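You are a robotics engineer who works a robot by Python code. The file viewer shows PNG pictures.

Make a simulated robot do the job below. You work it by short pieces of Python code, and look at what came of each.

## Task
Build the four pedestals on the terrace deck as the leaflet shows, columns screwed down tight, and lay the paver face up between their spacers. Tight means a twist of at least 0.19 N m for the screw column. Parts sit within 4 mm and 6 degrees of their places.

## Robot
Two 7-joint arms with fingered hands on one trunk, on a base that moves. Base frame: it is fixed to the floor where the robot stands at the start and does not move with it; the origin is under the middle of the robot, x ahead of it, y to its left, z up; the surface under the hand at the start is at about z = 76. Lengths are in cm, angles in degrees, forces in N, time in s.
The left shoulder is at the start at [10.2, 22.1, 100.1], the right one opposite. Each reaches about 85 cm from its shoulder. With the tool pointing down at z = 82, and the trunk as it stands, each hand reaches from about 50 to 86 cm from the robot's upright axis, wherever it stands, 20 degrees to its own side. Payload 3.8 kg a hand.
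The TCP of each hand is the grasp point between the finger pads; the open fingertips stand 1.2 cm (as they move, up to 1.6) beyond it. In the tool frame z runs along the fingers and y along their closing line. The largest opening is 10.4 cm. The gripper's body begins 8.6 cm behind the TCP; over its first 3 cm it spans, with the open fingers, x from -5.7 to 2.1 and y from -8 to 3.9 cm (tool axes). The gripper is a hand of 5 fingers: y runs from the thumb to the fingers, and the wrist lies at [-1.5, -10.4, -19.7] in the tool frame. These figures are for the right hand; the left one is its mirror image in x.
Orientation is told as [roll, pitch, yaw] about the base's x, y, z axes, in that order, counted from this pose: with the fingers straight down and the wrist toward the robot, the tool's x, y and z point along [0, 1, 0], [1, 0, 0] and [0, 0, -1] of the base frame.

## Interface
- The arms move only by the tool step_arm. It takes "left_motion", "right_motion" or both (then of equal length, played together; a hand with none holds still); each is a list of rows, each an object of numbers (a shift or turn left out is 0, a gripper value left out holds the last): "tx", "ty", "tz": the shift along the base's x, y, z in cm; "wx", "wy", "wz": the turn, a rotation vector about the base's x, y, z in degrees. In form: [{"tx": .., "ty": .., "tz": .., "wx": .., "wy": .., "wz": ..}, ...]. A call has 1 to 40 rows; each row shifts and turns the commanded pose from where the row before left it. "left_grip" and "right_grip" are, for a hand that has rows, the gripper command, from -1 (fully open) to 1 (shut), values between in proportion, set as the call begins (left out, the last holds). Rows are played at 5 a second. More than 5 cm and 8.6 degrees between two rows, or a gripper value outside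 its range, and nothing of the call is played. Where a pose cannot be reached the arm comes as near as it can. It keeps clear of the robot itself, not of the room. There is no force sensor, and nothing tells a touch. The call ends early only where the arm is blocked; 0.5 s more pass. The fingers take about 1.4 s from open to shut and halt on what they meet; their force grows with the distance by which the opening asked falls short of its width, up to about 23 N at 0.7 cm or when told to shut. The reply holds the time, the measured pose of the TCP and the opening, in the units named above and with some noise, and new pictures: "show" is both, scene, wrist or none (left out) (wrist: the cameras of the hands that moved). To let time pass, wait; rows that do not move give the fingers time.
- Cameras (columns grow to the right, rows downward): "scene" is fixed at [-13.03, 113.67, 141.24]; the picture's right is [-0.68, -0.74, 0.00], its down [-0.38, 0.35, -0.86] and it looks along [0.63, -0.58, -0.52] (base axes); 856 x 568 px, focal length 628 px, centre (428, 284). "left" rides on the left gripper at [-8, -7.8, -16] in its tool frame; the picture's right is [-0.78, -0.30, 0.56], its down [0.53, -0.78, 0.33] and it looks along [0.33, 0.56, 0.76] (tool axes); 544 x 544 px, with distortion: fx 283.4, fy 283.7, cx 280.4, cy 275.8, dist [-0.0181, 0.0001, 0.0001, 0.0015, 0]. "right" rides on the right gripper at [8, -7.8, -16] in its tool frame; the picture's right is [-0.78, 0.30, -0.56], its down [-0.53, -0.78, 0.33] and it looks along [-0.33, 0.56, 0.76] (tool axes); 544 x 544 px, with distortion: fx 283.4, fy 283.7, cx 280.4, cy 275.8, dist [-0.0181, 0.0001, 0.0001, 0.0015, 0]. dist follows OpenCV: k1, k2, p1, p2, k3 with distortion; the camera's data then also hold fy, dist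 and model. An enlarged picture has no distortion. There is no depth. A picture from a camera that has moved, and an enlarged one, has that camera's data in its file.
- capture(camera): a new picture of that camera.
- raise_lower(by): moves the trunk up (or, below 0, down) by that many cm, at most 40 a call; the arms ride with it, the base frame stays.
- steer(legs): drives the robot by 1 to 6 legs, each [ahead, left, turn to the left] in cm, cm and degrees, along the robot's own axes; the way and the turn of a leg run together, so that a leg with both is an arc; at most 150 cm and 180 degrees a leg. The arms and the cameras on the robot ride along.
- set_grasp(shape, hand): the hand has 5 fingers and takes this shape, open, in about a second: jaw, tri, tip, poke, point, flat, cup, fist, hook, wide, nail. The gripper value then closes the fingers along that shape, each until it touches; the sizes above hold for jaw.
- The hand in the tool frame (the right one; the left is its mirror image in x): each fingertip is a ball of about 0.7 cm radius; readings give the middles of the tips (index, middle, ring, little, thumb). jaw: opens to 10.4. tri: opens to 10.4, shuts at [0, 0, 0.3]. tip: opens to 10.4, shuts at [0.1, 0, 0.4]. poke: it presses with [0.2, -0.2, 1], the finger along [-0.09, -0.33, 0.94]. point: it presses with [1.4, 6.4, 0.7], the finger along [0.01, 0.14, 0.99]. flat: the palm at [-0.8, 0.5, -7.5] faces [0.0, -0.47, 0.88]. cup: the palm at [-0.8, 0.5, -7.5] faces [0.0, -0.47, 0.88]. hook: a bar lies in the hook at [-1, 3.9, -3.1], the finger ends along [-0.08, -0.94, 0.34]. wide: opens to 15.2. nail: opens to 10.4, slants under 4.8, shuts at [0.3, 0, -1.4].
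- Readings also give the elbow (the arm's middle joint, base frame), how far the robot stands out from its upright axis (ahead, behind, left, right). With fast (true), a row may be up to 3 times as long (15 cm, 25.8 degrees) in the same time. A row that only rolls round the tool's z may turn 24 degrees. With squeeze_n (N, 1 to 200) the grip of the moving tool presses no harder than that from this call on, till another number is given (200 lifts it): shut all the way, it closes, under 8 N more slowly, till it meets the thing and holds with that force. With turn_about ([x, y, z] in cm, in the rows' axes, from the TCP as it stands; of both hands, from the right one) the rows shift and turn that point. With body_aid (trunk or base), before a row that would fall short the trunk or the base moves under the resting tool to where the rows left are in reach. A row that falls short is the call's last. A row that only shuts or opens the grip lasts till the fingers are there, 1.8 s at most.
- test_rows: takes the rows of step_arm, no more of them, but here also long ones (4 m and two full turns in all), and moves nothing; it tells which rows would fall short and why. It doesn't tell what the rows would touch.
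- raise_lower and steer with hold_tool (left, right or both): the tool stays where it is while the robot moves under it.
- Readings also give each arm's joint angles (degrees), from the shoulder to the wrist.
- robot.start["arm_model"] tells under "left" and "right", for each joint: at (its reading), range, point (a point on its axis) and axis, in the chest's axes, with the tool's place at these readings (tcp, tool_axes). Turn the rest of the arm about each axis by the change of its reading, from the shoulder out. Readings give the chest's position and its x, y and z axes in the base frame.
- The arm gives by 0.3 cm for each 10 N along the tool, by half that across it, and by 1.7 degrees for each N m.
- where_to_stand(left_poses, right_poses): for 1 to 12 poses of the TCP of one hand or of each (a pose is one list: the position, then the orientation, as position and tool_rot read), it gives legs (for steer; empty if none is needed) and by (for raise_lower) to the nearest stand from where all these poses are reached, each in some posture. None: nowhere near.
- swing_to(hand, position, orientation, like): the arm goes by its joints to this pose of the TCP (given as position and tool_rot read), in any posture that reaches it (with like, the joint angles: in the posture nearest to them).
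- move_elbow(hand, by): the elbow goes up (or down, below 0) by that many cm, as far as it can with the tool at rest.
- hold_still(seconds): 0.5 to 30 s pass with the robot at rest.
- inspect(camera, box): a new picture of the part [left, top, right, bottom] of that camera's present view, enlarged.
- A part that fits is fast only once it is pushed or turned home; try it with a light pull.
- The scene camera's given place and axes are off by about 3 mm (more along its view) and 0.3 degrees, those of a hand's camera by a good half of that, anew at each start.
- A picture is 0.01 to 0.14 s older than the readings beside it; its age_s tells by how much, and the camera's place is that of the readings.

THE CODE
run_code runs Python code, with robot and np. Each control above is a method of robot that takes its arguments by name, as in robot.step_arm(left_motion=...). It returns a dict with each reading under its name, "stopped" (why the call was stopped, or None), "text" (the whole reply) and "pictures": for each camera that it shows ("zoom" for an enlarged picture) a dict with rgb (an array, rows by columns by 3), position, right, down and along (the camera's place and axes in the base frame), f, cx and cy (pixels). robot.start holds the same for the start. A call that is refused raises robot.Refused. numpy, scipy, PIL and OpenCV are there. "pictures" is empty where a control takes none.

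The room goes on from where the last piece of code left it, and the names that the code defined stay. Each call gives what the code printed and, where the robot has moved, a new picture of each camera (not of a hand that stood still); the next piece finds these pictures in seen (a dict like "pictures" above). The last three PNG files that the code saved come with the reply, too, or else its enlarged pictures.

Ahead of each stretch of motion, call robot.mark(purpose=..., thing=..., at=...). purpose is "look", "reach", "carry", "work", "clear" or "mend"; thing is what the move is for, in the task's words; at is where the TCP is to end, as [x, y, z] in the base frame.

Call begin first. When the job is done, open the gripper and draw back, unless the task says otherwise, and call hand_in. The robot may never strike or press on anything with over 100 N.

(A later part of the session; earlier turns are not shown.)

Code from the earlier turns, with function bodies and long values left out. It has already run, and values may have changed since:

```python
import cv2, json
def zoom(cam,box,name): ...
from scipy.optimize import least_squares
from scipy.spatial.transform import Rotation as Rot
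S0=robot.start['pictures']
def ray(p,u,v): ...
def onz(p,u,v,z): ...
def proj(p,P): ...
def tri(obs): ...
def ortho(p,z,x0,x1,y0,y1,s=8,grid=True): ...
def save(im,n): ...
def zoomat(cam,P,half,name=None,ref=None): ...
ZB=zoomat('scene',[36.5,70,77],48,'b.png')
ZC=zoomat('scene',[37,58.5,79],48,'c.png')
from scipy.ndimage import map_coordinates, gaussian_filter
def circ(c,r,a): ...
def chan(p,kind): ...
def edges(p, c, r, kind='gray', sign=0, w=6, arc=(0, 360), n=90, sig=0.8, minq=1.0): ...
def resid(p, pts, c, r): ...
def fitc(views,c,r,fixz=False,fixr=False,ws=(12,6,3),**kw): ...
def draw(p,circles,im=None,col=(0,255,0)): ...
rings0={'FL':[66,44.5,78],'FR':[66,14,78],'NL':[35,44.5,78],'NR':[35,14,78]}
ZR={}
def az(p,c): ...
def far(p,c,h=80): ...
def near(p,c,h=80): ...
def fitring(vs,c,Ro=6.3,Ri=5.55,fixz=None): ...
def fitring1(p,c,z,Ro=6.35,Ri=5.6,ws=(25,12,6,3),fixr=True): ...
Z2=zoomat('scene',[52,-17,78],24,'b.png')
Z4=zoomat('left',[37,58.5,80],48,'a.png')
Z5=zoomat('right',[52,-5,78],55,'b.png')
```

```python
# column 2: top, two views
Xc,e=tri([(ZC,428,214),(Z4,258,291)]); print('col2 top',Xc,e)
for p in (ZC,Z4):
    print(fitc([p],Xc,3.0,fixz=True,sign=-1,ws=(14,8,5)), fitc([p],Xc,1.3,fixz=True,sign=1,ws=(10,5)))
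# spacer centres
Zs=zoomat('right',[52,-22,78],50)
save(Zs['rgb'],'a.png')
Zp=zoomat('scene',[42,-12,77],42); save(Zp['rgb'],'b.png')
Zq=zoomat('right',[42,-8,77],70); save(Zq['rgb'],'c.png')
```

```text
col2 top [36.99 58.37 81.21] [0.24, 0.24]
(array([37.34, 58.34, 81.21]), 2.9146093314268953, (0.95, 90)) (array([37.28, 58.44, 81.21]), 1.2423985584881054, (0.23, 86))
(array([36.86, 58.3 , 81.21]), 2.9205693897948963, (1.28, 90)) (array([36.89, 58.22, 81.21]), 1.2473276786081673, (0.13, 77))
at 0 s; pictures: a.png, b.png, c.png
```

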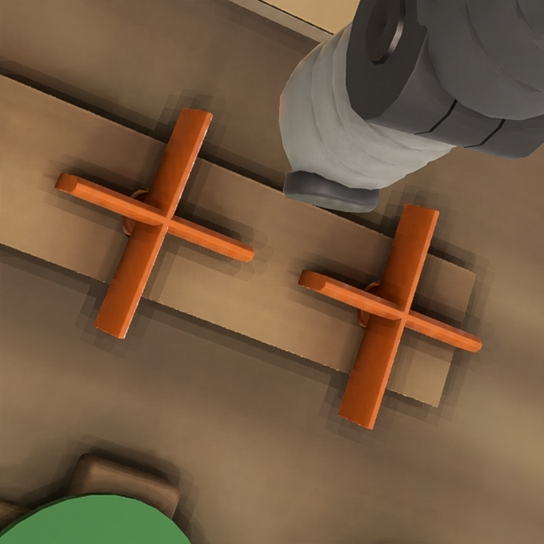

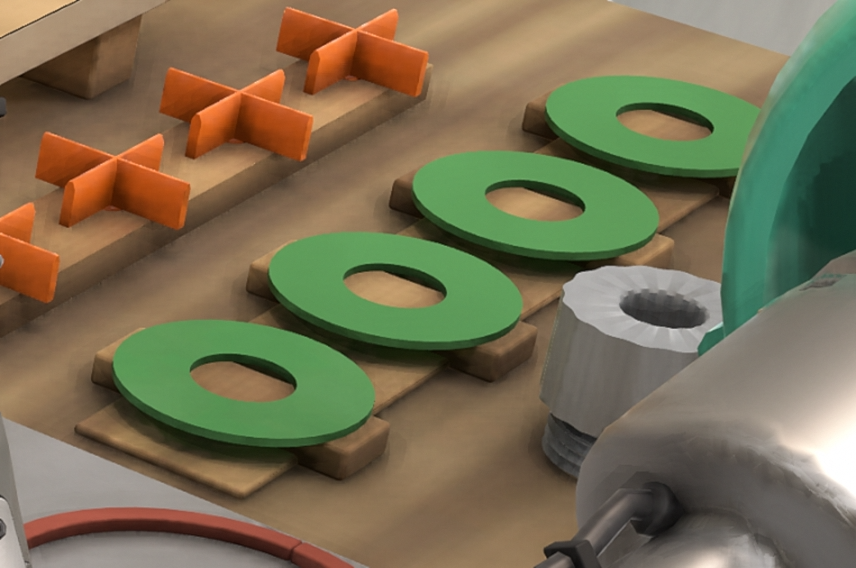

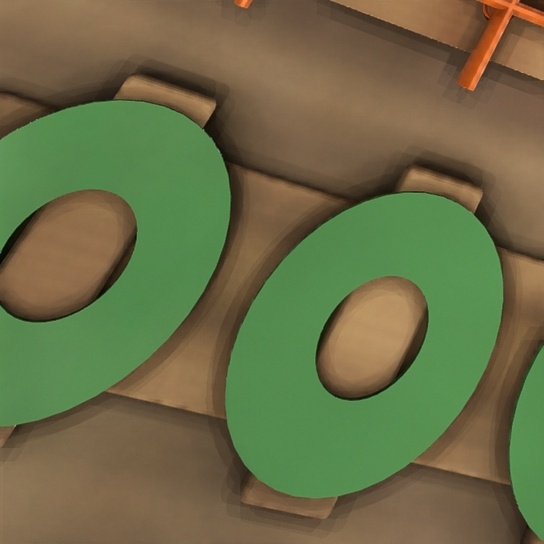

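```python
OBS={}
def add(name,cam,p,uv): OBS.setdefault(name,[]).append((cam,p,np.array(uv,float)))
for k in ('FL','FR','NL'):
    for cam,z in ZR[k]:
        c0=np.array(rings0[k])+[-.4,0,0]
        if cam=='scene': c0+=[0,.6,0]
        c=fitring1(z,c0,78.0,Ro=6.3,fixr=False)[0]; add(k,cam,z,proj(z,c)[0])
add('c2','scene',ZC,proj(ZC,[37.3,58.42,81.21])[0]); add('c2','left',Z4,proj(Z4,[36.88,58.24,81.21])[0])
add('s2','scene',Z2,[203,347]); add('s2','right',Z5,[445,333])
add('s3','scene',Z2,[416,231]); add('s3','right',Zs,[165,221])
add('s4','scene',Z2,[619,123]); add('s4','right',Zs,[404,315])
# pads
Zq1=zoomat('right',[42,-1.5,77],55);Zq2=zoomat('right',[42,-11,77],55);Zq3=zoomat('right',[42,-21,77],45)
for nm,uv,zq in (('p1',(244,378),Zq1),('p2',(395,286),Zq2),('p3',(535,202),Zq3)):
    c=onz(Zp,*uv,76.3); c,r,e=fitc([(Zp,{'arc':far(Zp,c,100)})],c,4.0,fixz=True,fixr=True,kind='green',sign=-1); add(nm,'scene',Zp,proj(Zp,c)[0]); print(nm,c,r,e)
    c,r,e=fitc([zq],c+[-.5,-.3,0],4.0,fixz=True,kind='green',sign=-1,ws=(30,12,5)); add(nm,'right',zq,proj(zq,c)[0]); print(nm,c,r,e)
def corr(p,x,ref=None):
    # x: shift (cm) and turn (deg) in camera axes
    B=np.array([p['right'],p['down'],p['along']])
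    R=Rot.from_rotvec(np.radians(x[3:6])).as_matrix()
    B2=R.T@B
    q=dict(p); q['position']=np.array(p['position'])+B.T@x[:3]; q['right'],q['down'],q['along']=B2
    return q
names=list(OBS); cams=['scene','left','right']
X0=np.array([tri([(p,*uv) for _,p,uv in OBS[n]])[0] for n in names])
def f(x):
    C=dict(zip(cams,x[:18].reshape(3,6))); X=x[18:].reshape(-1,3); r=[]
    for n,P in zip(names,X):
        for cam,p,uv in OBS[n]:
            o,d=ray(corr(p,C[cam]),*uv); v=P-o; r+=list((v-d*(v@d))/0.03)
    r+=list(C['scene']/[.3,.3,.5,.3,.3,.3])+list(C['left']/.17)+list(C['right']/.17)
    r+=[(X[0,2]-X[1,2])/.01,(X[0,2]-X[2,2])/.01,(X[4,2]-X[5,2])/.02,(X[4,2]-X[6,2])/.02,(X[7,2]-X[8,2])/.02,(X[7,2]-X[9,2])/.02]
    return np.array(r)
s=least_squares(f,np.r_[np.zeros(18),X0.ravel()]); print(s.cost)
CAL=dict(zip(cams,s.x[:18].reshape(3,6))); print(CAL)
for n,P in zip(names,s.x[18:].reshape(-1,3)): print(n,P)
```

```text
p1 [43.52 -3.01 76.3 ] 4.0 (0.25, 90)
p1 [41.84 -1.56 76.3 ] 4.110112263646447 (0.24, 81)
p2 [ 43.55 -12.61  76.3 ] 4.0 (0.25, 90)
p2 [ 41.83 -11.33  76.3 ] 4.1147915824419785 (0.25, 90)
p3 [ 43.6  -22.21  76.3 ] 4.0 (0.26, 90)
p3 [ 41.82 -21.12  76.3 ] 4.116272237524329 (0.24, 72)
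1.1530534579063225
{'scene': array([ 0.01,  0.02, -0.05,  0.07,  0.27,  0.05]), 'left': array([-0.03, -0.04, -0.01,  0.04, -0.01, -0.  ]), 'right': array([-0.03,  0.03,  0.01,  0.05, -0.07, -0.07])}
FL [65.2  44.53 78.28]
FR [65.25 14.03 78.28]
NL [34.71 44.49 78.28]
c2 [36.94 58.14 81.36]
s2 [52.   -9.72 79.09]
s3 [ 52.05 -17.72  79.09]
s4 [ 52.08 -25.77  79.09]
p1 [42.03 -1.5  77.56]
p2 [ 42.04 -11.    77.56]
p3 [ 42.05 -20.52  77.56]
at 0 s; pictures: 044_zoom.png, 046_zoom.png, 048_zoom.png
```

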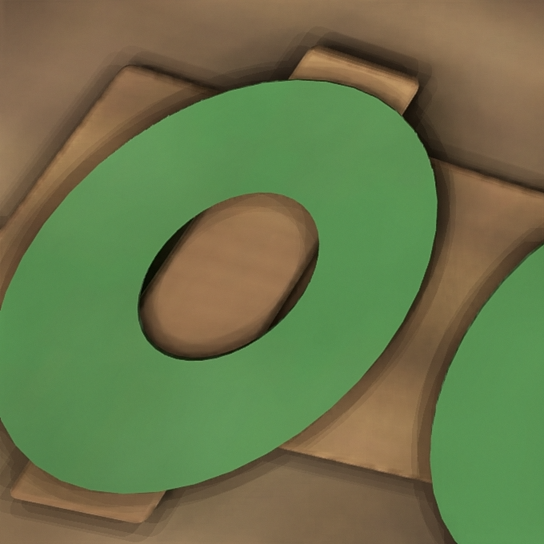

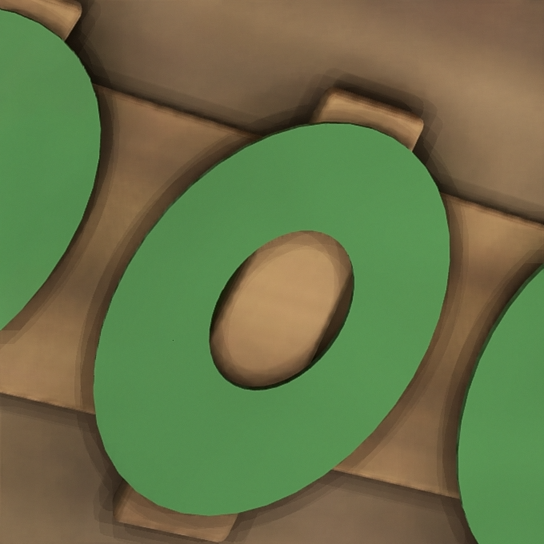

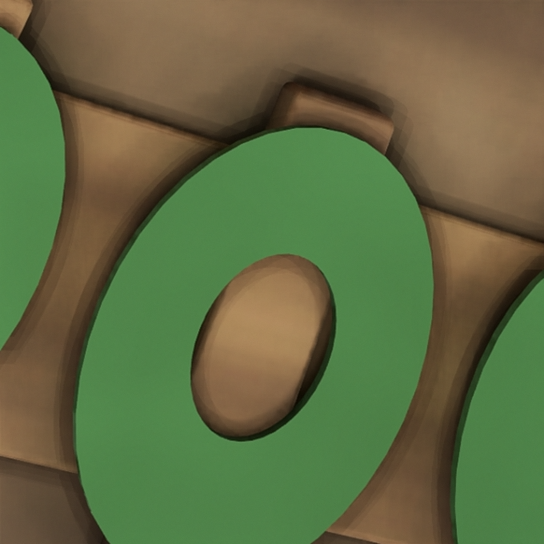

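```python
def C(p,cam): return corr(p,CAL[cam])
def zr(p,xy,pts):
    # fit z and r of a circle on the axis xy through pixel points
    pts=np.array(pts,float)
    s=least_squares(lambda x:resid(p,pts,np.array([*xy,x[0]]),x[1]),[78,3.]); return s.x,np.abs(s.fun).max()
def zfor(p,xy,r,uv):
    s=least_squares(lambda x:resid(p,np.array([uv],float),np.array([*xy,x[0]]),r),[76.]); return s.x[0]
def fitzr(p,xy,z,r,arc,sign=0,ws=(6,3),fixr=False,kind='gray'):
    for w in ws:
        e=edges(p,np.array([*xy,z]),r,kind,sign,w,arc,50,minq=.3)
        s=least_squares(lambda x:np.r_[resid(p,e,np.array([*xy,x[0]]),r if fixr else x[1]),(x[1]-r)*.01],[z,r],loss='soft_l1'); z,r=s.x
    return round(z,2),round(r,2),round(np.median(np.abs(s.fun)),2),len(e)
pc=C(ZC,'scene'); xy=[36.94,58.14]
print('col top',fitc([pc],[*xy,81.36],3.0,fixz=True,sign=-1))
print('thread bottom',zr(pc,xy,[(328,378),(345,406),(380,425),(425,432),(470,423),(500,402),(513,372)]))
print('grip bottom',zr(pc,xy,[(315,335),(336,363),(378,382),(425,390),(473,385),(512,364),(529,346)]))
p4=C(Z4,'left')
print('thread bottom L',zr(p4,xy,[(400,124),(435,155),(458,200),(468,255),(462,300),(445,335)]))
print('hole bottom L',zr(p4,xy,[(262,222),(253,255),(256,290),(268,320),(288,336)]))
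save(draw(pc,[([*xy,81.36],3.0),([*xy,75.5],2.4)]),'a.png')
```

```text
col top (array([36.99, 58.05, 81.36]), 2.9138776338494785, (0.91, 88))
thread bottom (array([76.21,  2.44]), np.float64(1.351226551620601))
grip bottom (array([78.05,  2.94]), np.float64(1.4900627160542355))
thread bottom L (array([76.35,  2.51]), np.float64(0.6074219510072153))
hole bottom L (array([79.8,  1.3]), np.float64(1.0224327959352701))
at 0 s; pictures: a.png
```

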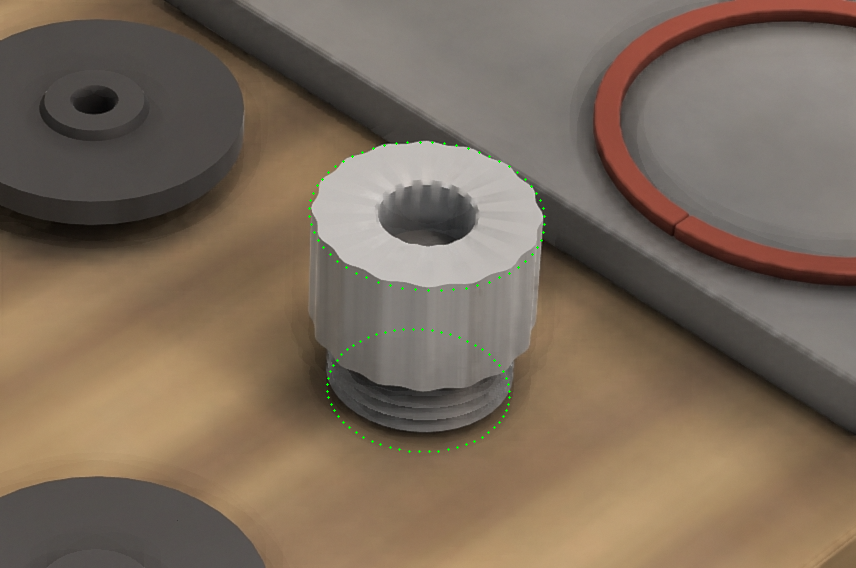

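```python
ZT=76.25
ZA=zoomat('scene',[44.5,91,77.5],52)
pa=C(ZA,'scene')
c,r,e=fitc([(pa,{'arc':near(pa,[44,91,76],85)})],[44.2,91,ZT],5.5,fixz=True,sign=1,ws=(25,10,4)); print('flange bottom',c,r,e)
im=draw(pa,[(c,r)]); save(im,'a.png')
pb=C(ZB,'scene')
ZB2=zoomat('left',[35,71.5,77],45); pb2=C(ZB2,'left'); save(ZB2['rgb'],'b.png')
Zd=zoomat('scene',[28,51,77],40); save(Zd['rgb'],'c.png')
```

```text
flange bottom [44.02 91.03 76.25] 5.5259772362926265 (0.81, 79)
at 0 s; pictures: a.png, b.png, c.png
```

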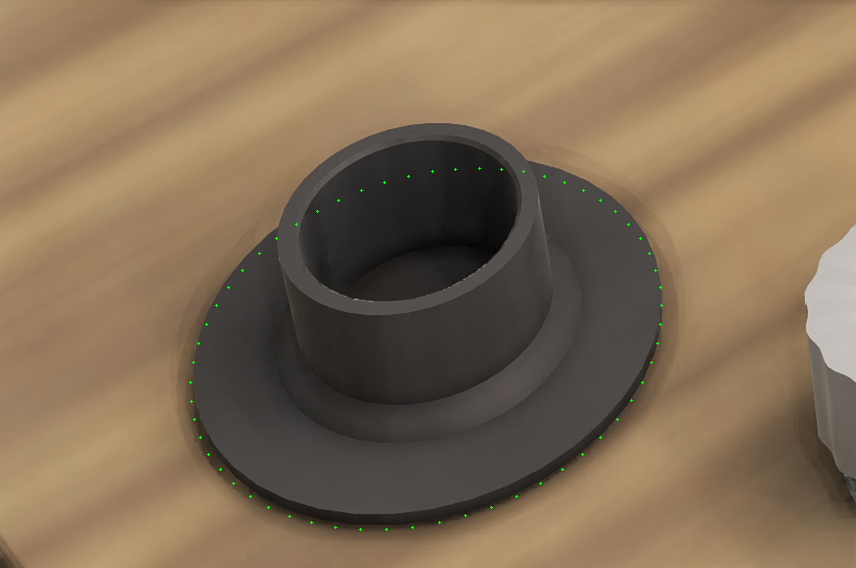

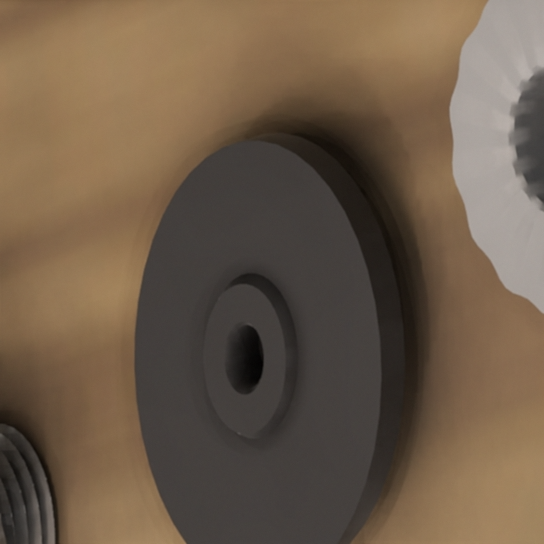

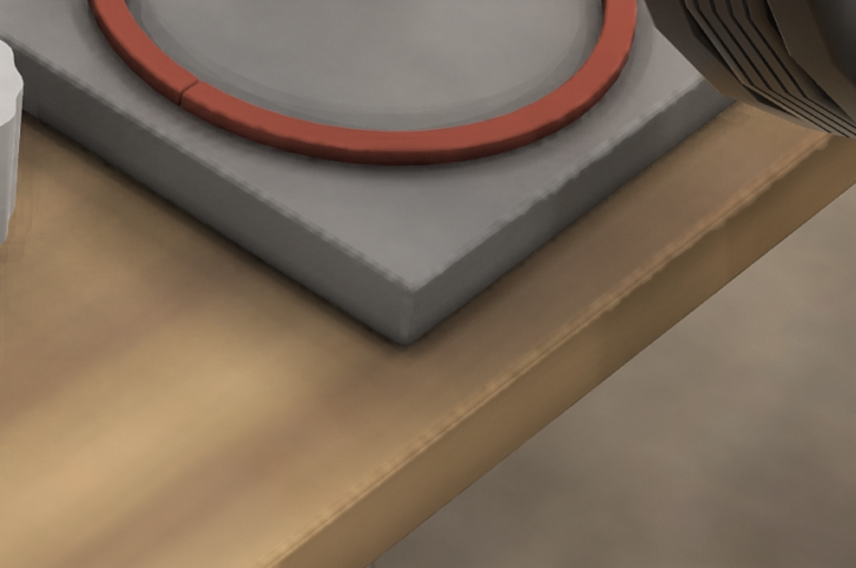

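```python
X,e=tri([(pb,414,308),(pb2,244,359)]); print('head hub top',X,e)
xy=X[:2]
print('disc top',fitc([(pb,{'arc':far(pb,X,90)}),(pb2,{'arc':far(pb2,X,90)})],X-[0,0,.3],4.0,sign=1,ws=(20,8,4)))
print('disc top sc',zr(pb,xy,[(414,193),(300,222),(237,322),(290,413),(414,449),(540,410),(591,320),(530,224)]))
print('disc bot sc',zr(pb,xy,[(238,352),(270,418),(330,458),(414,474),(500,457),(560,412),(589,352)]))
print('hub top',zr(pb,xy,[(414,267),(355,308),(414,351),(474,309)]),'hub foot',zr(pb,xy,[(349,318),(370,351),(414,363),(460,350),(479,318)]))
print('hole',zr(pb,xy,[(414,287),(386,308),(414,329),(443,308)]))
print('hole bottom', zfor(pb,xy,0.63,(414,322)))
# base
flb=[(193,385),(205,447),(250,495),(310,517),(380,524),(450,516),(530,486),(600,433),(645,368),(661,310)]
P=np.array([onz(pa,u,v,ZT) for u,v in flb])
s=least_squares(lambda x:np.hypot(P[:,0]-x[0],P[:,1]-x[1])-x[2],[44,91,5.5]); print('flange',s.x,s.fun); xy=s.x[:2]
print('flange top',zr(pa,xy,[(528,160),(600,190),(650,247),(661,300),(620,405),(530,476),(380,514),(250,485),(194,380),(215,298),(277,232)]))
print('tube top out',zr(pa,xy,[(437,123),(350,146),(290,203),(278,245),(300,293),(380,315),(470,291),(525,241),(538,195),(510,144)]))
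print('tube top in',zr(pa,xy,[(432,140),(350,165),(300,235),(320,283),(380,301),(460,281),(516,205),(495,158)]))
print('tube foot',zr(pa,xy,[(300,350),(330,388),(395,404),(480,383),(535,335),(552,290)]))
print('skirt foot',zr(pa,xy,[(278,350),(310,415),(390,443),(500,415),(565,355),(581,300)]))
print('bore floor',zr(pa,xy,[(348,285),(400,254),(450,245),(495,252)]))
pd=C(Zd,'scene'); b=onz(pd,407,346,ZT); print('deck corner',b, least_squares(lambda z:proj(pd,[b[0],b[1],z[0]])[0]-[413,289],[78]).x)
print('table edge',onz(pd,290,555,ZT),onz(pd,820,140,ZT))
```

```text
head hub top [34.99 71.29 78.37] [0.01, 0.01]
disc top (array([35.01, 71.29, 78.12]), 4.187747606391534, (0.01, 156))
disc top sc (array([78.14,  4.18]), np.float64(1.7205544699665283))
disc bot sc (array([77.34,  4.15]), np.float64(1.959422360284365))
hub top (array([78.37,  1.39]), np.float64(0.7111204016082497)) hub foot (array([78.14,  1.54]), np.float64(0.5940488731137481))
hole (array([78.39,  0.68]), np.float64(0.5504264192415539))
hole bottom 77.31148877179218
flange [44.09 91.    5.51] [-0.04  0.04  0.05 -0.03 -0.04  0.    0.03 -0.   -0.02  0.02]
flange top (array([76.52,  5.49]), np.float64(4.443951337615975))
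tube top out (array([80.25,  2.98]), np.float64(4.072185477696771))
tube top in (array([80.2,  2.5]), np.float64(3.891425888507663))
tube foot (array([77.29,  2.97]), np.float64(3.0090519696394185))
skirt foot (array([76.61,  3.53]), np.float64(5.3373847660586025))
bore floor (array([76.45,  2.68]), np.float64(0.6152348002726432))
deck corner [27.4  51.7  76.25] [77.85]
table edge [25.15 58.35 76.25] [25.31 39.38 76.25]
at 0 s; pictures: none, as the robot has not moved
```

```python
def loc_base(p,xy,z0=ZT,ws=(20,8,4)):
    c=np.array([*xy,z0+0.3])
    a=az(p,c)
    # flange: far side, beside the tube ; tube top: far side
    for w in ws:
        E=[]
        for arc in ((a+35,a+95),(a-95,a-35)):
            E.append((edges(p,c,5.5,'gray',1,w,arc,25),0.0,5.5))
        E.append((edges(p,c+[0,0,3.7],3.0,'gray',1,w,(a-50,a+50),30),3.7,3.0))
        E=[e for e in E if len(e[0])>3]
        f=lambda x:np.concatenate([resid(p,e,np.array([x[0],x[1],c[2]+dz]),r) for e,dz,r in E])
        s=least_squares(f,c[:2],loss='soft_l1'); c[:2]=s.x
    return c[:2],round(np.median(np.abs(s.fun)),2),len(s.fun)
BASE={};HEAD={};COL={}; ims=[]
for k,xy in dict(A=(44.1,91),B=(55.2,75.4),C=(72.6,86),D=(83.4,68.6)).items():
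    p=C(zoomat('scene',[*xy,77.5],52,ref=S0['scene']),'scene'); r=loc_base(p,xy); BASE[k]=r[0]; print('base',k,r)
    ims.append(cv2.resize(draw(p,[([*r[0],ZT+.3],5.5),([*r[0],ZT+4],3)]),(428,284)))
for k,uv in dict(H1=(416,435),H2=(416,352),H3=(363,324),H4=(135,328)).items():
    c=onz(C(S0['scene'],'scene'),*uv,78.14)
    p=C(zoomat('scene',c,47,ref=S0['scene']),'scene'); r=fitc([(p,{'arc':far(p,c,90)})],c,4.19,fixz=True,fixr=True,sign=1,ws=(30,10,4)); HEAD[k]=r[0][:2]; print(k,r)
    ims.append(cv2.resize(draw(p,[(r[0],4.19)]),(428,284)))
for k,(cam,uv) in dict(C1=('scene',(352,473)),C2=('scene',(472,370)),C3=('scene',(709,245)),C4=('right',(274,221))).items():
    c=onz(C(S0[cam],cam),*uv,81.36)
    p=C(zoomat(cam,c,47,ref=S0[cam]),cam); r=fitc([p],c,1.25,fixz=True,fixr=True,sign=1,ws=(15,8,4)); COL[k]=r[0][:2]; print(k,r)
    ims.append(cv2.resize(draw(p,[(r[0],1.25),(r[0],3)]),(428,284)))
save(np.vstack([np.hstack(ims[i:i+4]) for i in range(0,12,4)]),'a.png')
save(ortho(C(S0['right'],'right'),80.2,50,100,-35,10,20),'b.png')
save(ortho(C(S0['scene'],'scene'),80.2,50,100,-35,10,20),'c.png')
```

```text
base A (array([44.09, 90.92]), np.float64(0.23), 78)
base B (array([54.83, 75.42]), np.float64(0.16), 75)
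base C (array([72.34, 85.75]), np.float64(0.2), 77)
base D (array([82.88, 68.45]), np.float64(0.21), 78)
H1 (array([34.99, 71.31, 78.14]), 4.19, (0.01, 90))
H2 (array([49.23, 58.57, 78.14]), 4.19, (0.02, 77))
H3 (array([61.76, 59.95, 78.14]), 4.19, (0.0, 90))
H4 (array([88.28, 89.79, 78.14]), 4.19, (0.02, 90))
C1 (array([32.82, 83.84, 81.36]), 1.25, (0.22, 80))
C2 (array([36.93, 58.15, 81.36]), 1.25, (0.24, 77))
C3 (array([32.29, -8.04, 81.36]), 1.25, (0.74, 90))
C4 (array([ 92.5 , -12.66,  81.36]), 1.25, (0.25, 90))
at 0 s; pictures: a.png, b.png, c.png
```

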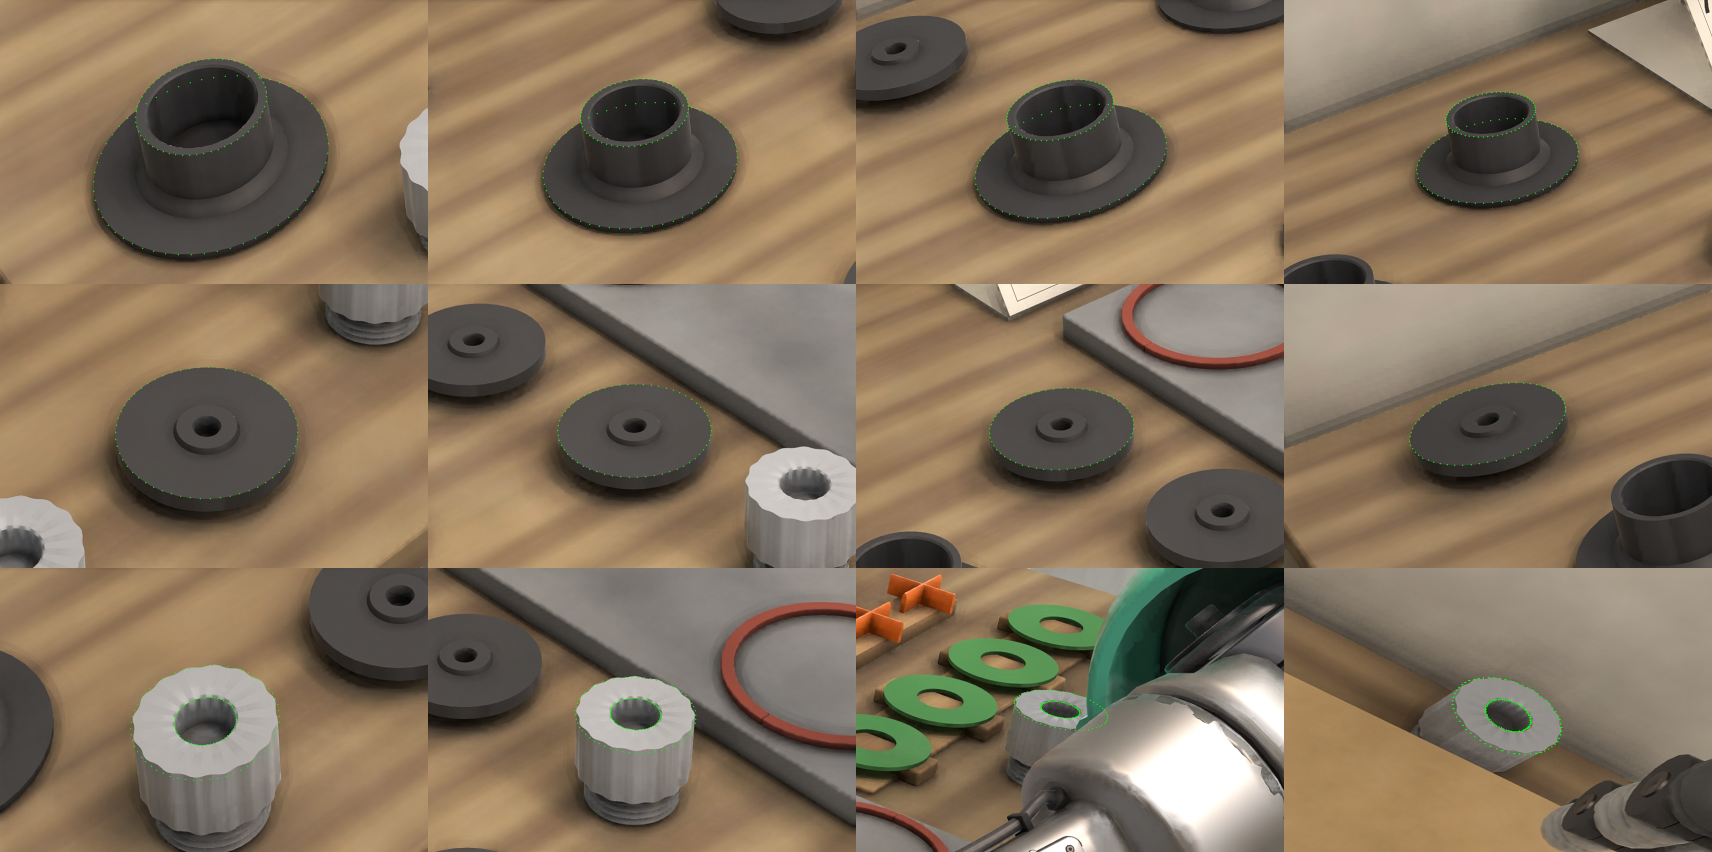

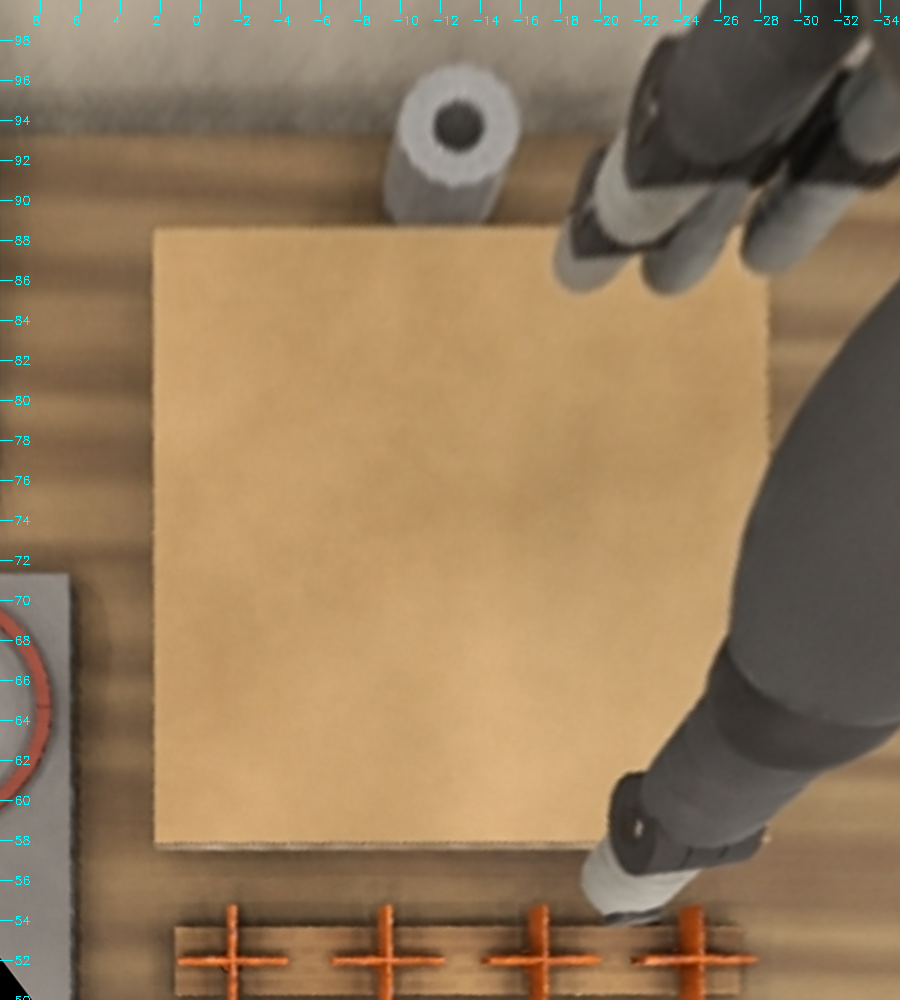

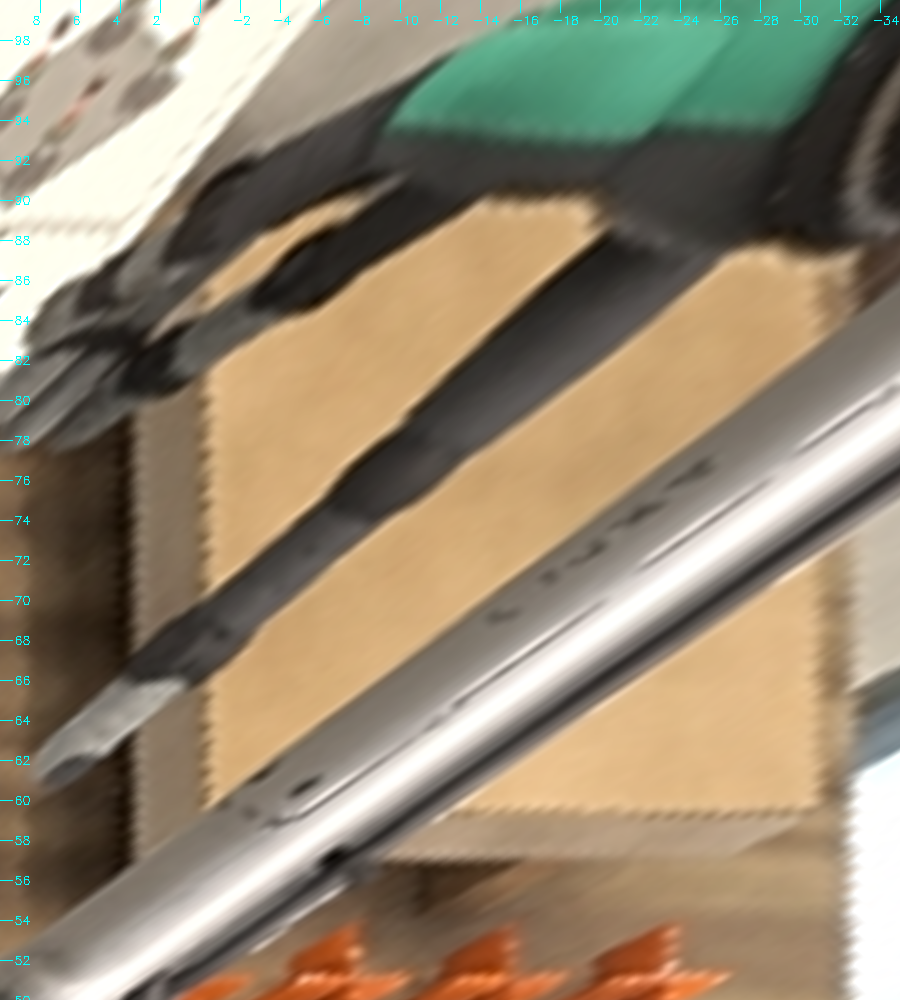

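```python
ps,pl,pr=C(S0['scene'],'scene'),C(S0['left'],'left'),C(S0['right'],'right')
print('leaflet TL',tri([(ps,289,141),(pl,124,122)]))
print('leaflet TR',tri([(ps,447,102),(pr,214,35)]))
print('leaflet BR',tri([(ps,488,225),(pr,118,214),(pl,440,100)]))
def wallimg(p,x,y0,y1,z0,z1,s=4):
    ys=np.arange(y1,y0,-1/s); zs=np.arange(z1,z0,-1/s); Y,Zz=np.meshgrid(ys,zs)
    uv=proj(p,np.stack([np.full(Y.size,x),Y.ravel(),Zz.ravel()],1)).astype(np.float32)
    return cv2.remap(p['rgb'],uv[:,0].reshape(Y.shape),uv[:,1].reshape(Y.shape),cv2.INTER_LINEAR)
def bp(im):
    g=np.log(im.astype(float).mean(2)+1); g=gaussian_filter(g,2)-gaussian_filter(g,10); g=g[10:-10,10:-10]; return (g-g.mean())/g.std()
for x in np.arange(96,110,1.0):
    a=bp(wallimg(ps,x,58,85,84,104)); b=bp(wallimg(pl,x,58,85,84,104))
    a2=bp(wallimg(ps,x,-22,-2,97,116)); b2=bp(wallimg(pr,x,-22,-2,97,116))
    print(x,round((a*b).mean(),2),round((a2*b2).mean(),2))
save(np.hstack([wallimg(p,100,-60,110,70,130,3) for p in (ps,pl,pr)]),'a.png')
print('table back edge',onz(ps,55,338,ZT),onz(ps,280,256,ZT),onz(pr,175,143,ZT),onz(pr,250,195,ZT))
z=zoom('scene',[620,290,856,568],'b.png')
```

```text
leaflet TL (array([ 91.49,  53.25, 102.44]), [0.09, 0.09])
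leaflet TR (array([ 90.93,  11.3 , 102.59]), [0.01, 0.01])
leaflet BR (array([76.46, 11.2 , 76.31]), [0.03, 0.2, 0.18])
96.0 0.08 -0.12
97.0 0.16 0.06
98.0 0.36 0.44
99.0 0.57 0.85
100.0 0.46 0.85
101.0 0.16 0.51
102.0 0.0 0.25
103.0 -0.03 0.14
104.0 -0.06 0.07
105.0 -0.13 0.02
106.0 -0.16 -0.05
107.0 -0.08 -0.09
108.0 0.09 -0.11
109.0 0.23 -0.14
table back edge [ 97.05 100.8   76.25] [96.59 55.74 76.25] [98.01 12.64 76.25] [99.42 -6.03 76.25]
at 0 s; pictures: a.png, b.png
```

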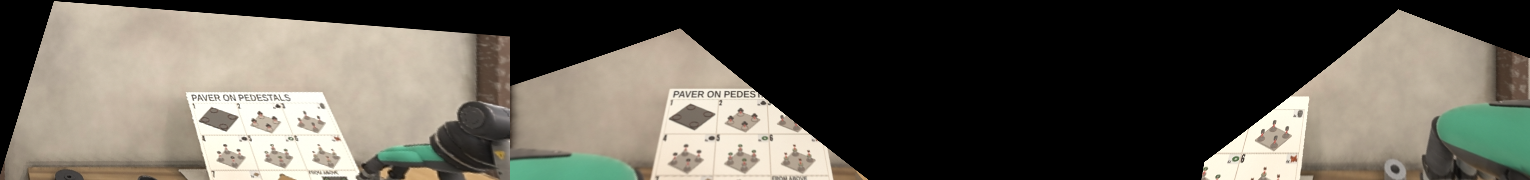

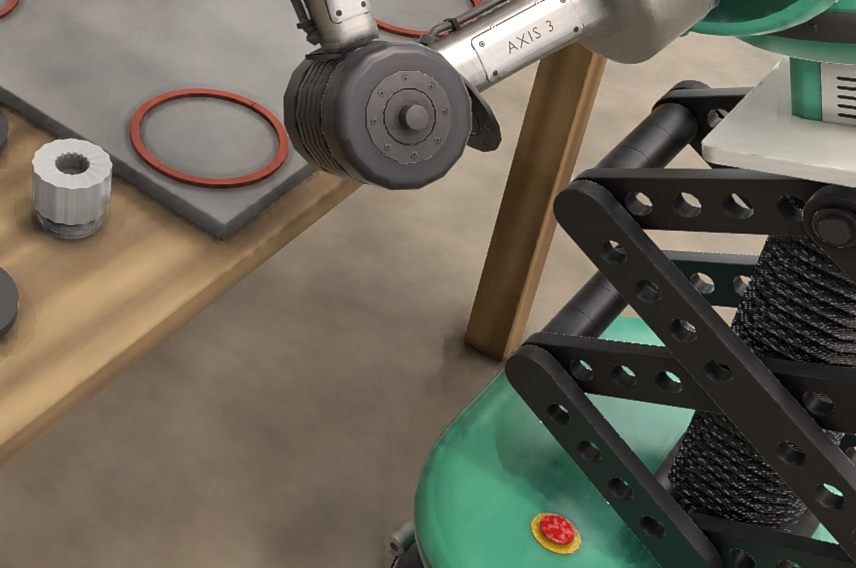

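```python
AM=robot.start['arm_model']
R0=np.array([[0,1,0],[1,0,0],[0,0,-1.]]).T   # columns: tool axes
def Rtool(rpy): return Rot.from_euler('xyz',rpy,degrees=True).as_matrix()@R0
def rpy_of(R): return Rot.from_matrix(R@R0.T).as_euler('xyz',degrees=True)
class Arm:
    def __init__(s,m):
        s.at=np.array(m['at']); s.rng=np.array(m['range']); s.pt=np.array(m['point']); s.ax=np.array(m['axis']); s.ax/=np.linalg.norm(s.ax,axis=1)[:,None]
        s.tcp=np.array(m['tcp']); s.R=Rot.from_matrix(np.array(m['tool_axes']).T).as_matrix()
        s.K=[np.array([[0,-a[2],a[1]],[a[2],0,-a[0]],[-a[1],a[0],0]]) for a in s.ax]; s.K2=[k@k for k in s.K]
    def fk(s,q):
        R=np.eye(3);t=np.zeros(3);P=[];A=[]
        d=np.radians(q-s.at)
        for i in range(7):
            P.append(R@s.pt[i]+t);A.append(R@s.ax[i])
            Ri=np.eye(3)+np.sin(d[i])*s.K[i]+(1-np.cos(d[i]))*s.K2[i]
            t=t+R@(s.pt[i]-Ri@s.pt[i]);R=R@Ri
        return R@s.tcp+t,R@s.R,np.array(P),np.array(A)
    def ik(s,p,R,q0,it=40,center=0.0,marg=1):
        q=np.array(q0,float);lo=s.rng[:,0]+marg;hi=s.rng[:,1]-marg; mid=(lo+hi)/2; half=(hi-lo)/2
        for n in range(it):
            x,Rx,P,A=s.fk(q)
            e=np.r_[p-x,20*Rot.from_matrix(R@Rx.T).as_rotvec()]
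            J=np.vstack([np.cross(A,x-P).T,20*A.T])
            if np.linalg.norm(e)<0.02 and (center==0 or n>6): break
            free=np.ones(7,bool)
            for _ in range(3):
                Jf=J*free; Ji=Jf.T@np.linalg.inv(Jf@Jf.T+0.5*np.eye(6)); dq=Ji@e
                if center and n<it-6:
                    u=(q-mid)/half; g=-center*u**5*free; dq=dq+(np.eye(7)-Ji@Jf)@g
                dq=np.degrees(dq); m=np.abs(dq).max()
                if m>15: dq*=15/m
                hit=((q+dq<lo)&(q<=lo+1e-6))|((q+dq>hi)&(q>=hi-1e-6))
                if not (hit&free).any(): break
                free&=~hit
            q=np.clip(q+dq,lo,hi)
        x,Rx,P,A=s.fk(q)
        return q,np.linalg.norm(np.r_[p-x,20*Rot.from_matrix(R@Rx.T).as_rotvec()])
ARM={h:Arm(AM[h]) for h in ('left','right')}
CH0=(np.array(robot.start['chest position']),np.array(robot.start['chest axes']).T)
def chest(bx=0,by=0,th=0,up=0):
    Rz=Rot.from_euler('z',th,degrees=True).as_matrix()
    return Rz@CH0[0]+[bx,by,up],Rz@CH0[1]
def ikw(h,ch,p,rpy,q0,**k):
    o,R=ch; return ARM[h].ik(R.T@(np.array(p,float)-o),R.T@Rtool(rpy),q0,**k)
def fkw(h,ch,q):
    o,R=ch; x,Rx,P,A=ARM[h].fk(np.array(q,float)); return R@x+o,R@Rx,P@R.T+o
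print(fkw('left',CH0,AM['left']['at']))
print('leg',onz(ps,675,462,0))
for poses in ([[88.3,89.8,78,0,0,0]],[[82.9,68.5,79,0,0,0]],[[34.7,44.5,81,0,0,0]],[[34.7,14,81,0,0,0]],[[44,91,79,0,0,0],[34.7,44.5,81,0,0,0]]):
    r=robot.where_to_stand(left_poses=poses); print(poses,r['text'])
r=robot.where_to_stand(right_poses=[[92.5,-12.7,80,0,0,45]]); print(r['text'])
```

```text
(array([45.11, 39.  , 98.94]), array([[-0.,  1.,  0.],
       [ 1.,  0., -0.],
       [-0.,  0., -1.]]), array([[ 10.22,  15.19, 100.12],
       [ 10.22,  22.09, 100.12],
       [ 12.25,  29.89,  96.69],
       [ 18.91,  48.57,  90.9 ],
       [ 25.02,  47.69,  99.88],
       [ 34.66,  40.5 , 118.66],
       [ 37.97,  40.5 , 114.27]]))
leg [ 34.18 -30.39   0.  ]
[[88.3, 89.8, 78, 0, 0, 0]] legs: [[15.0, 60.0, 0.0], [0.0, 0.0, -15.0]]
by: 0.0
[[82.9, 68.5, 79, 0, 0, 0]] legs: [[15.0, 37.5, 0.0]]
by: 0.0
[[34.7, 44.5, 81, 0, 0, 0]] legs: []
by: 0.0
[[34.7, 14, 81, 0, 0, 0]] legs: []
by: 20.0
[[44, 91, 79, 0, 0, 0], [34.7, 44.5, 81, 0, 0, 0]] legs: [[-7.5, 37.5, 0.0]]
by: 0.0
legs: [[15.0, 7.5, 0.0], [0.0, 0.0, 15.0]]
by: 0.0
at 0 s; pictures: scene
```

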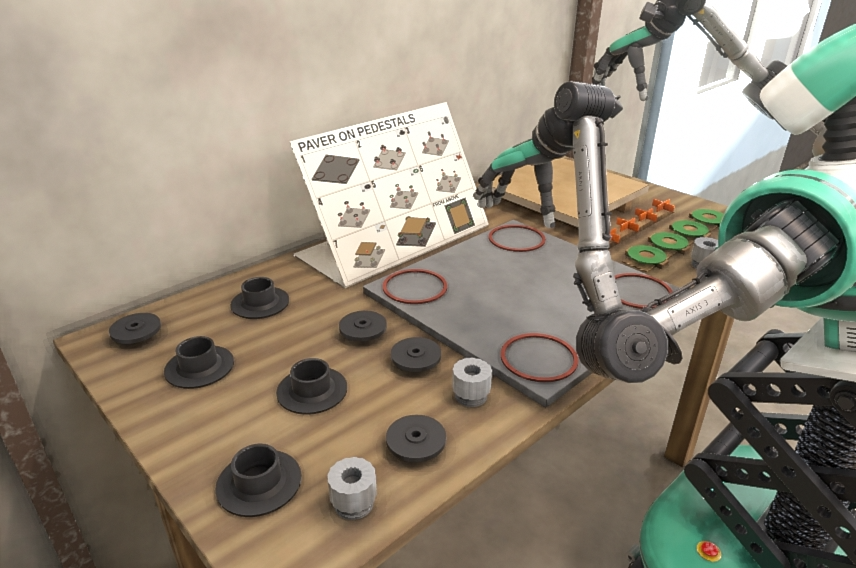

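```python
pz=C(z,'scene')
def sym(p,a,b):
    s=least_squares(lambda x:np.r_[proj(p,[x[0],x[1],x[2]])[0]-a,proj(p,[x[0],-x[1],x[2]])[0]-b],[15,15,60]); return s.x,s.fun
print('upper bar',sym(pz,(583,205),(690,104)))
for y in (12,15,18):
    o,d=ray(pz,583,205); print(y,o+d*(y-o[1])/d[1]); o,d=ray(pz,533,370); print(y,o+d*(y-o[1])/d[1]); o,d=ray(pz,703,150); print(' plate',o+d*(y-o[1])/d[1]);o,d=ray(pz,835,218); print(' pivot',o+d*(y-o[1])/d[1])
rng=np.random.default_rng(0)
def seeds(h,n=6):
    a=ARM[h]; L=np.array([[50,60,20,110,70,-100,20],[60,40,-30,80,90,-80,0],[100,40,60,80,110,-100,110],[30,30,0,90,0,-60,0],[80,60,70,70,60,-80,60.]])
    if h=='right': L=L*[1,1,-1,1,-1,-1,-1]
    return list(L)
def solve(h,ch,p,rpy,marg=3):
    best=None
    for q0 in seeds(h):
        q,e=ikw(h,ch,p,rpy,q0,center=0.3,marg=marg)
        if e<0.1: return q
    return None
def yawmap(h,ch,p,yaws=range(-180,180,15)):
    return ''.join('#' if solve(h,ch,p,[0,0,y]) is not None else '.' for y in yaws)
RING={'FL':np.array([65.2,44.53]),'FR':np.array([65.22,14.03]),'NL':np.array([34.71,44.5]),'NR':np.array([34.73,14.0])}
import time;t=time.time()
print('                   '+''.join('|' if y%90==0 else ' ' for y in range(-180,180,15)))
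for up in (0,15,30):
    ch=chest(0,29,0,up)
    for k in RING: print(up,k,'left        ',yawmap('left',ch,[*RING[k],84]))
print(time.time()-t)
```

```text
upper bar (array([15.68, 11.71, 63.71]), array([ 0.76,  0.78, -0.85, -0.88]))
12 [15.67 12.   63.97]
12 [15.48 12.   42.7 ]
 plate [ 8.09 12.   74.7 ]
 pivot [-2.18 12.   73.9 ]
15 [14.82 15.   66.25]
15 [14.64 15.   45.6 ]
 plate [ 7.46 15.   76.67]
 pivot [-2.51 15.   75.89]
18 [13.98 18.   68.53]
18 [13.8  18.   48.51]
 plate [ 6.84 18.   78.63]
 pivot [-2.83 18.   77.87]
                   |     |     |     |     
0 FL left         ....#################...
0 FR left         .......#######..........
0 NL left         #######.............####
0 NR left         ################......##
15 FL left         .....################...
15 FR left         .......#######..........
15 NL left         #######..........#..####
15 NR left         ###############.......##
30 FL left         .......############.....
30 FR left         .........###............
30 NL left         ####################..##
30 NR left         ################.......#
6.631908893585205
at 0 s; pictures: none, as the robot has not moved
```

```python
for i in range(3):
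    r=robot.capture(camera='left'); print({k:v for k,v in r.items() if k not in('pictures',)}, r['pictures']['left']['position'])
print('                          '+''.join('|' if y%90==0 else ' ' for y in range(-180,180,15)))
for st in ((0,36,0,10),(0,36,0,18),(0,38,-10,15)):
    ch=chest(*st); print(st)
    for k,xy in {**BASE,**RING}.items():
        print('%-25s'%k,yawmap('left',ch,[*xy,79 if k in BASE else 81]))
```

```text
{'stopped': None, 'text': 'taken', 'taken': ''} [ 37.35  30.89 114.96]
{'stopped': None, 'text': 'taken', 'taken': ''} [ 37.35  30.89 114.96]
{'stopped': None, 'text': 'taken', 'taken': ''} [ 37.35  30.89 114.96]
                          |     |     |     |     
(0, 36, 0, 10)
A                         ########################
B                         ########################
C                         ...........#######......
D                         ........................
FL                        .....###############....
FR                        .........##.............
NL                        #######........##...####
NR                        .############...........
(0, 36, 0, 18)
A                         ########################
B                         ########################
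C                         .............####.......
D                         ........................
FL                        .....##############.....
FR                        ........................
NL                        #########....#####..####
NR                        .#############..........
(0, 38, -10, 15)
A                         ########################
B                         ########################
C                         ...........########.....
D                         ............###.........
FL                        ...##################...
FR                        .......######...........
NL                        #######........##...####
NR                        ##############.........#
at 0 s; pictures: none, as the robot has not moved
```

```python
r=robot.test_rows(left_motion=[{'tx':10,'ty':10,'tz':-15}]); print(r)
r=robot.test_rows(left_motion=[{'tx':10,'ty':10,'tz':-15},{'wz':-90},{'wz':-60},{'wz':-60}]); print(r)
for st in ((-10,30,0,15),(-14,30,0,15),(5,35,-15,12)):
    ch=chest(*st); print(st)
    print('                          '+''.join('|' if y%90==0 else ' ' for y in range(-180,180,15)))
    for k,xy in {**BASE,**RING}.items():
        print('%-25s'%k,yawmap('left',ch,[*xy,79 if k in BASE else 81]))
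```

```text
{'stopped': None, 'text': 'every row is in reach\nleft fingertips at the last pose, as now bent (base frame): [[60.9, 48.4, 83.6], [61.0, 50.1, 83.5], [61.1, 51.8, 83.9], [60.8, 53.3, 85.8], [49.2, 49.0, 83.7]]', 'every row is in reach': '', 'left fingertips at the last pose, as now bent (base frame)': [[60.9, 48.4, 83.6], [61.0, 50.1, 83.5], [61.1, 51.8, 83.9], [60.8, 53.3, 85.8], [49.2, 49.0, 83.7]], 'pictures': {}}
{'stopped': None, 'text': 'left hand would fall short: row 3, 4 (row 3: joint 5, 6 at its end (1 is at the shoulder); short by 0.2 cm and 32.0 degrees; another posture of the arm reaches the last pose; with body_aid the robot looks for a place from which the rows are in reach)\nleft fingertips at the last pose, as now bent (base frame): [[50.4, 52.4, 83.6], [49.4, 51.0, 83.5], [48.5, 49.6, 83.9], [48.0, 48.1, 85.8], [60.2, 46.1, 83.7]]', 'left hand would fall short': 'row 3, 4 (row 3: joint 5, 6 at its end (1 is at the shoulder); short by 0.2 cm and 32.0 degrees; another posture of the arm reaches the last pose; with body_aid the robot looks for a place from which the rows are in reach)', 'left fingertips at the last pose, as now bent (base frame)': [[50.4, 52.4, 83.6], [49.4, 51.0, 83.5], [48.5, 49.6, 83.9], [48.0, 48.1, 85.8], [60.2, 46.1, 83.7]], 'pictures': {}}
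(-10, 30, 0, 15)
                          |     |     |     |     
A                         ..........############..
B                         .........############...
C                         ........................
D                         ........................
FL                        .........########.......
FR                        ........................
NL                        ##################...#.#
NR                        .###############........
(-14, 30, 0, 15)
                          |     |     |     |     
A                         ..........###########...
B                         ..........#########.....
C                         ........................
D                         ........................
FL                        ..........#####.........
FR                        ........................
NL                        ###################...##
NR                        ..##############........
(5, 35, -15, 12)
                          |     |     |     |     
A                         ########################
B                         ########################
C                         .........############...
D                         .........##########.....
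FL                        ####################..##
FR                        ....############........
NL                        ###.................####
NR                        ###############....#####
at 0 s; pictures: scene
```

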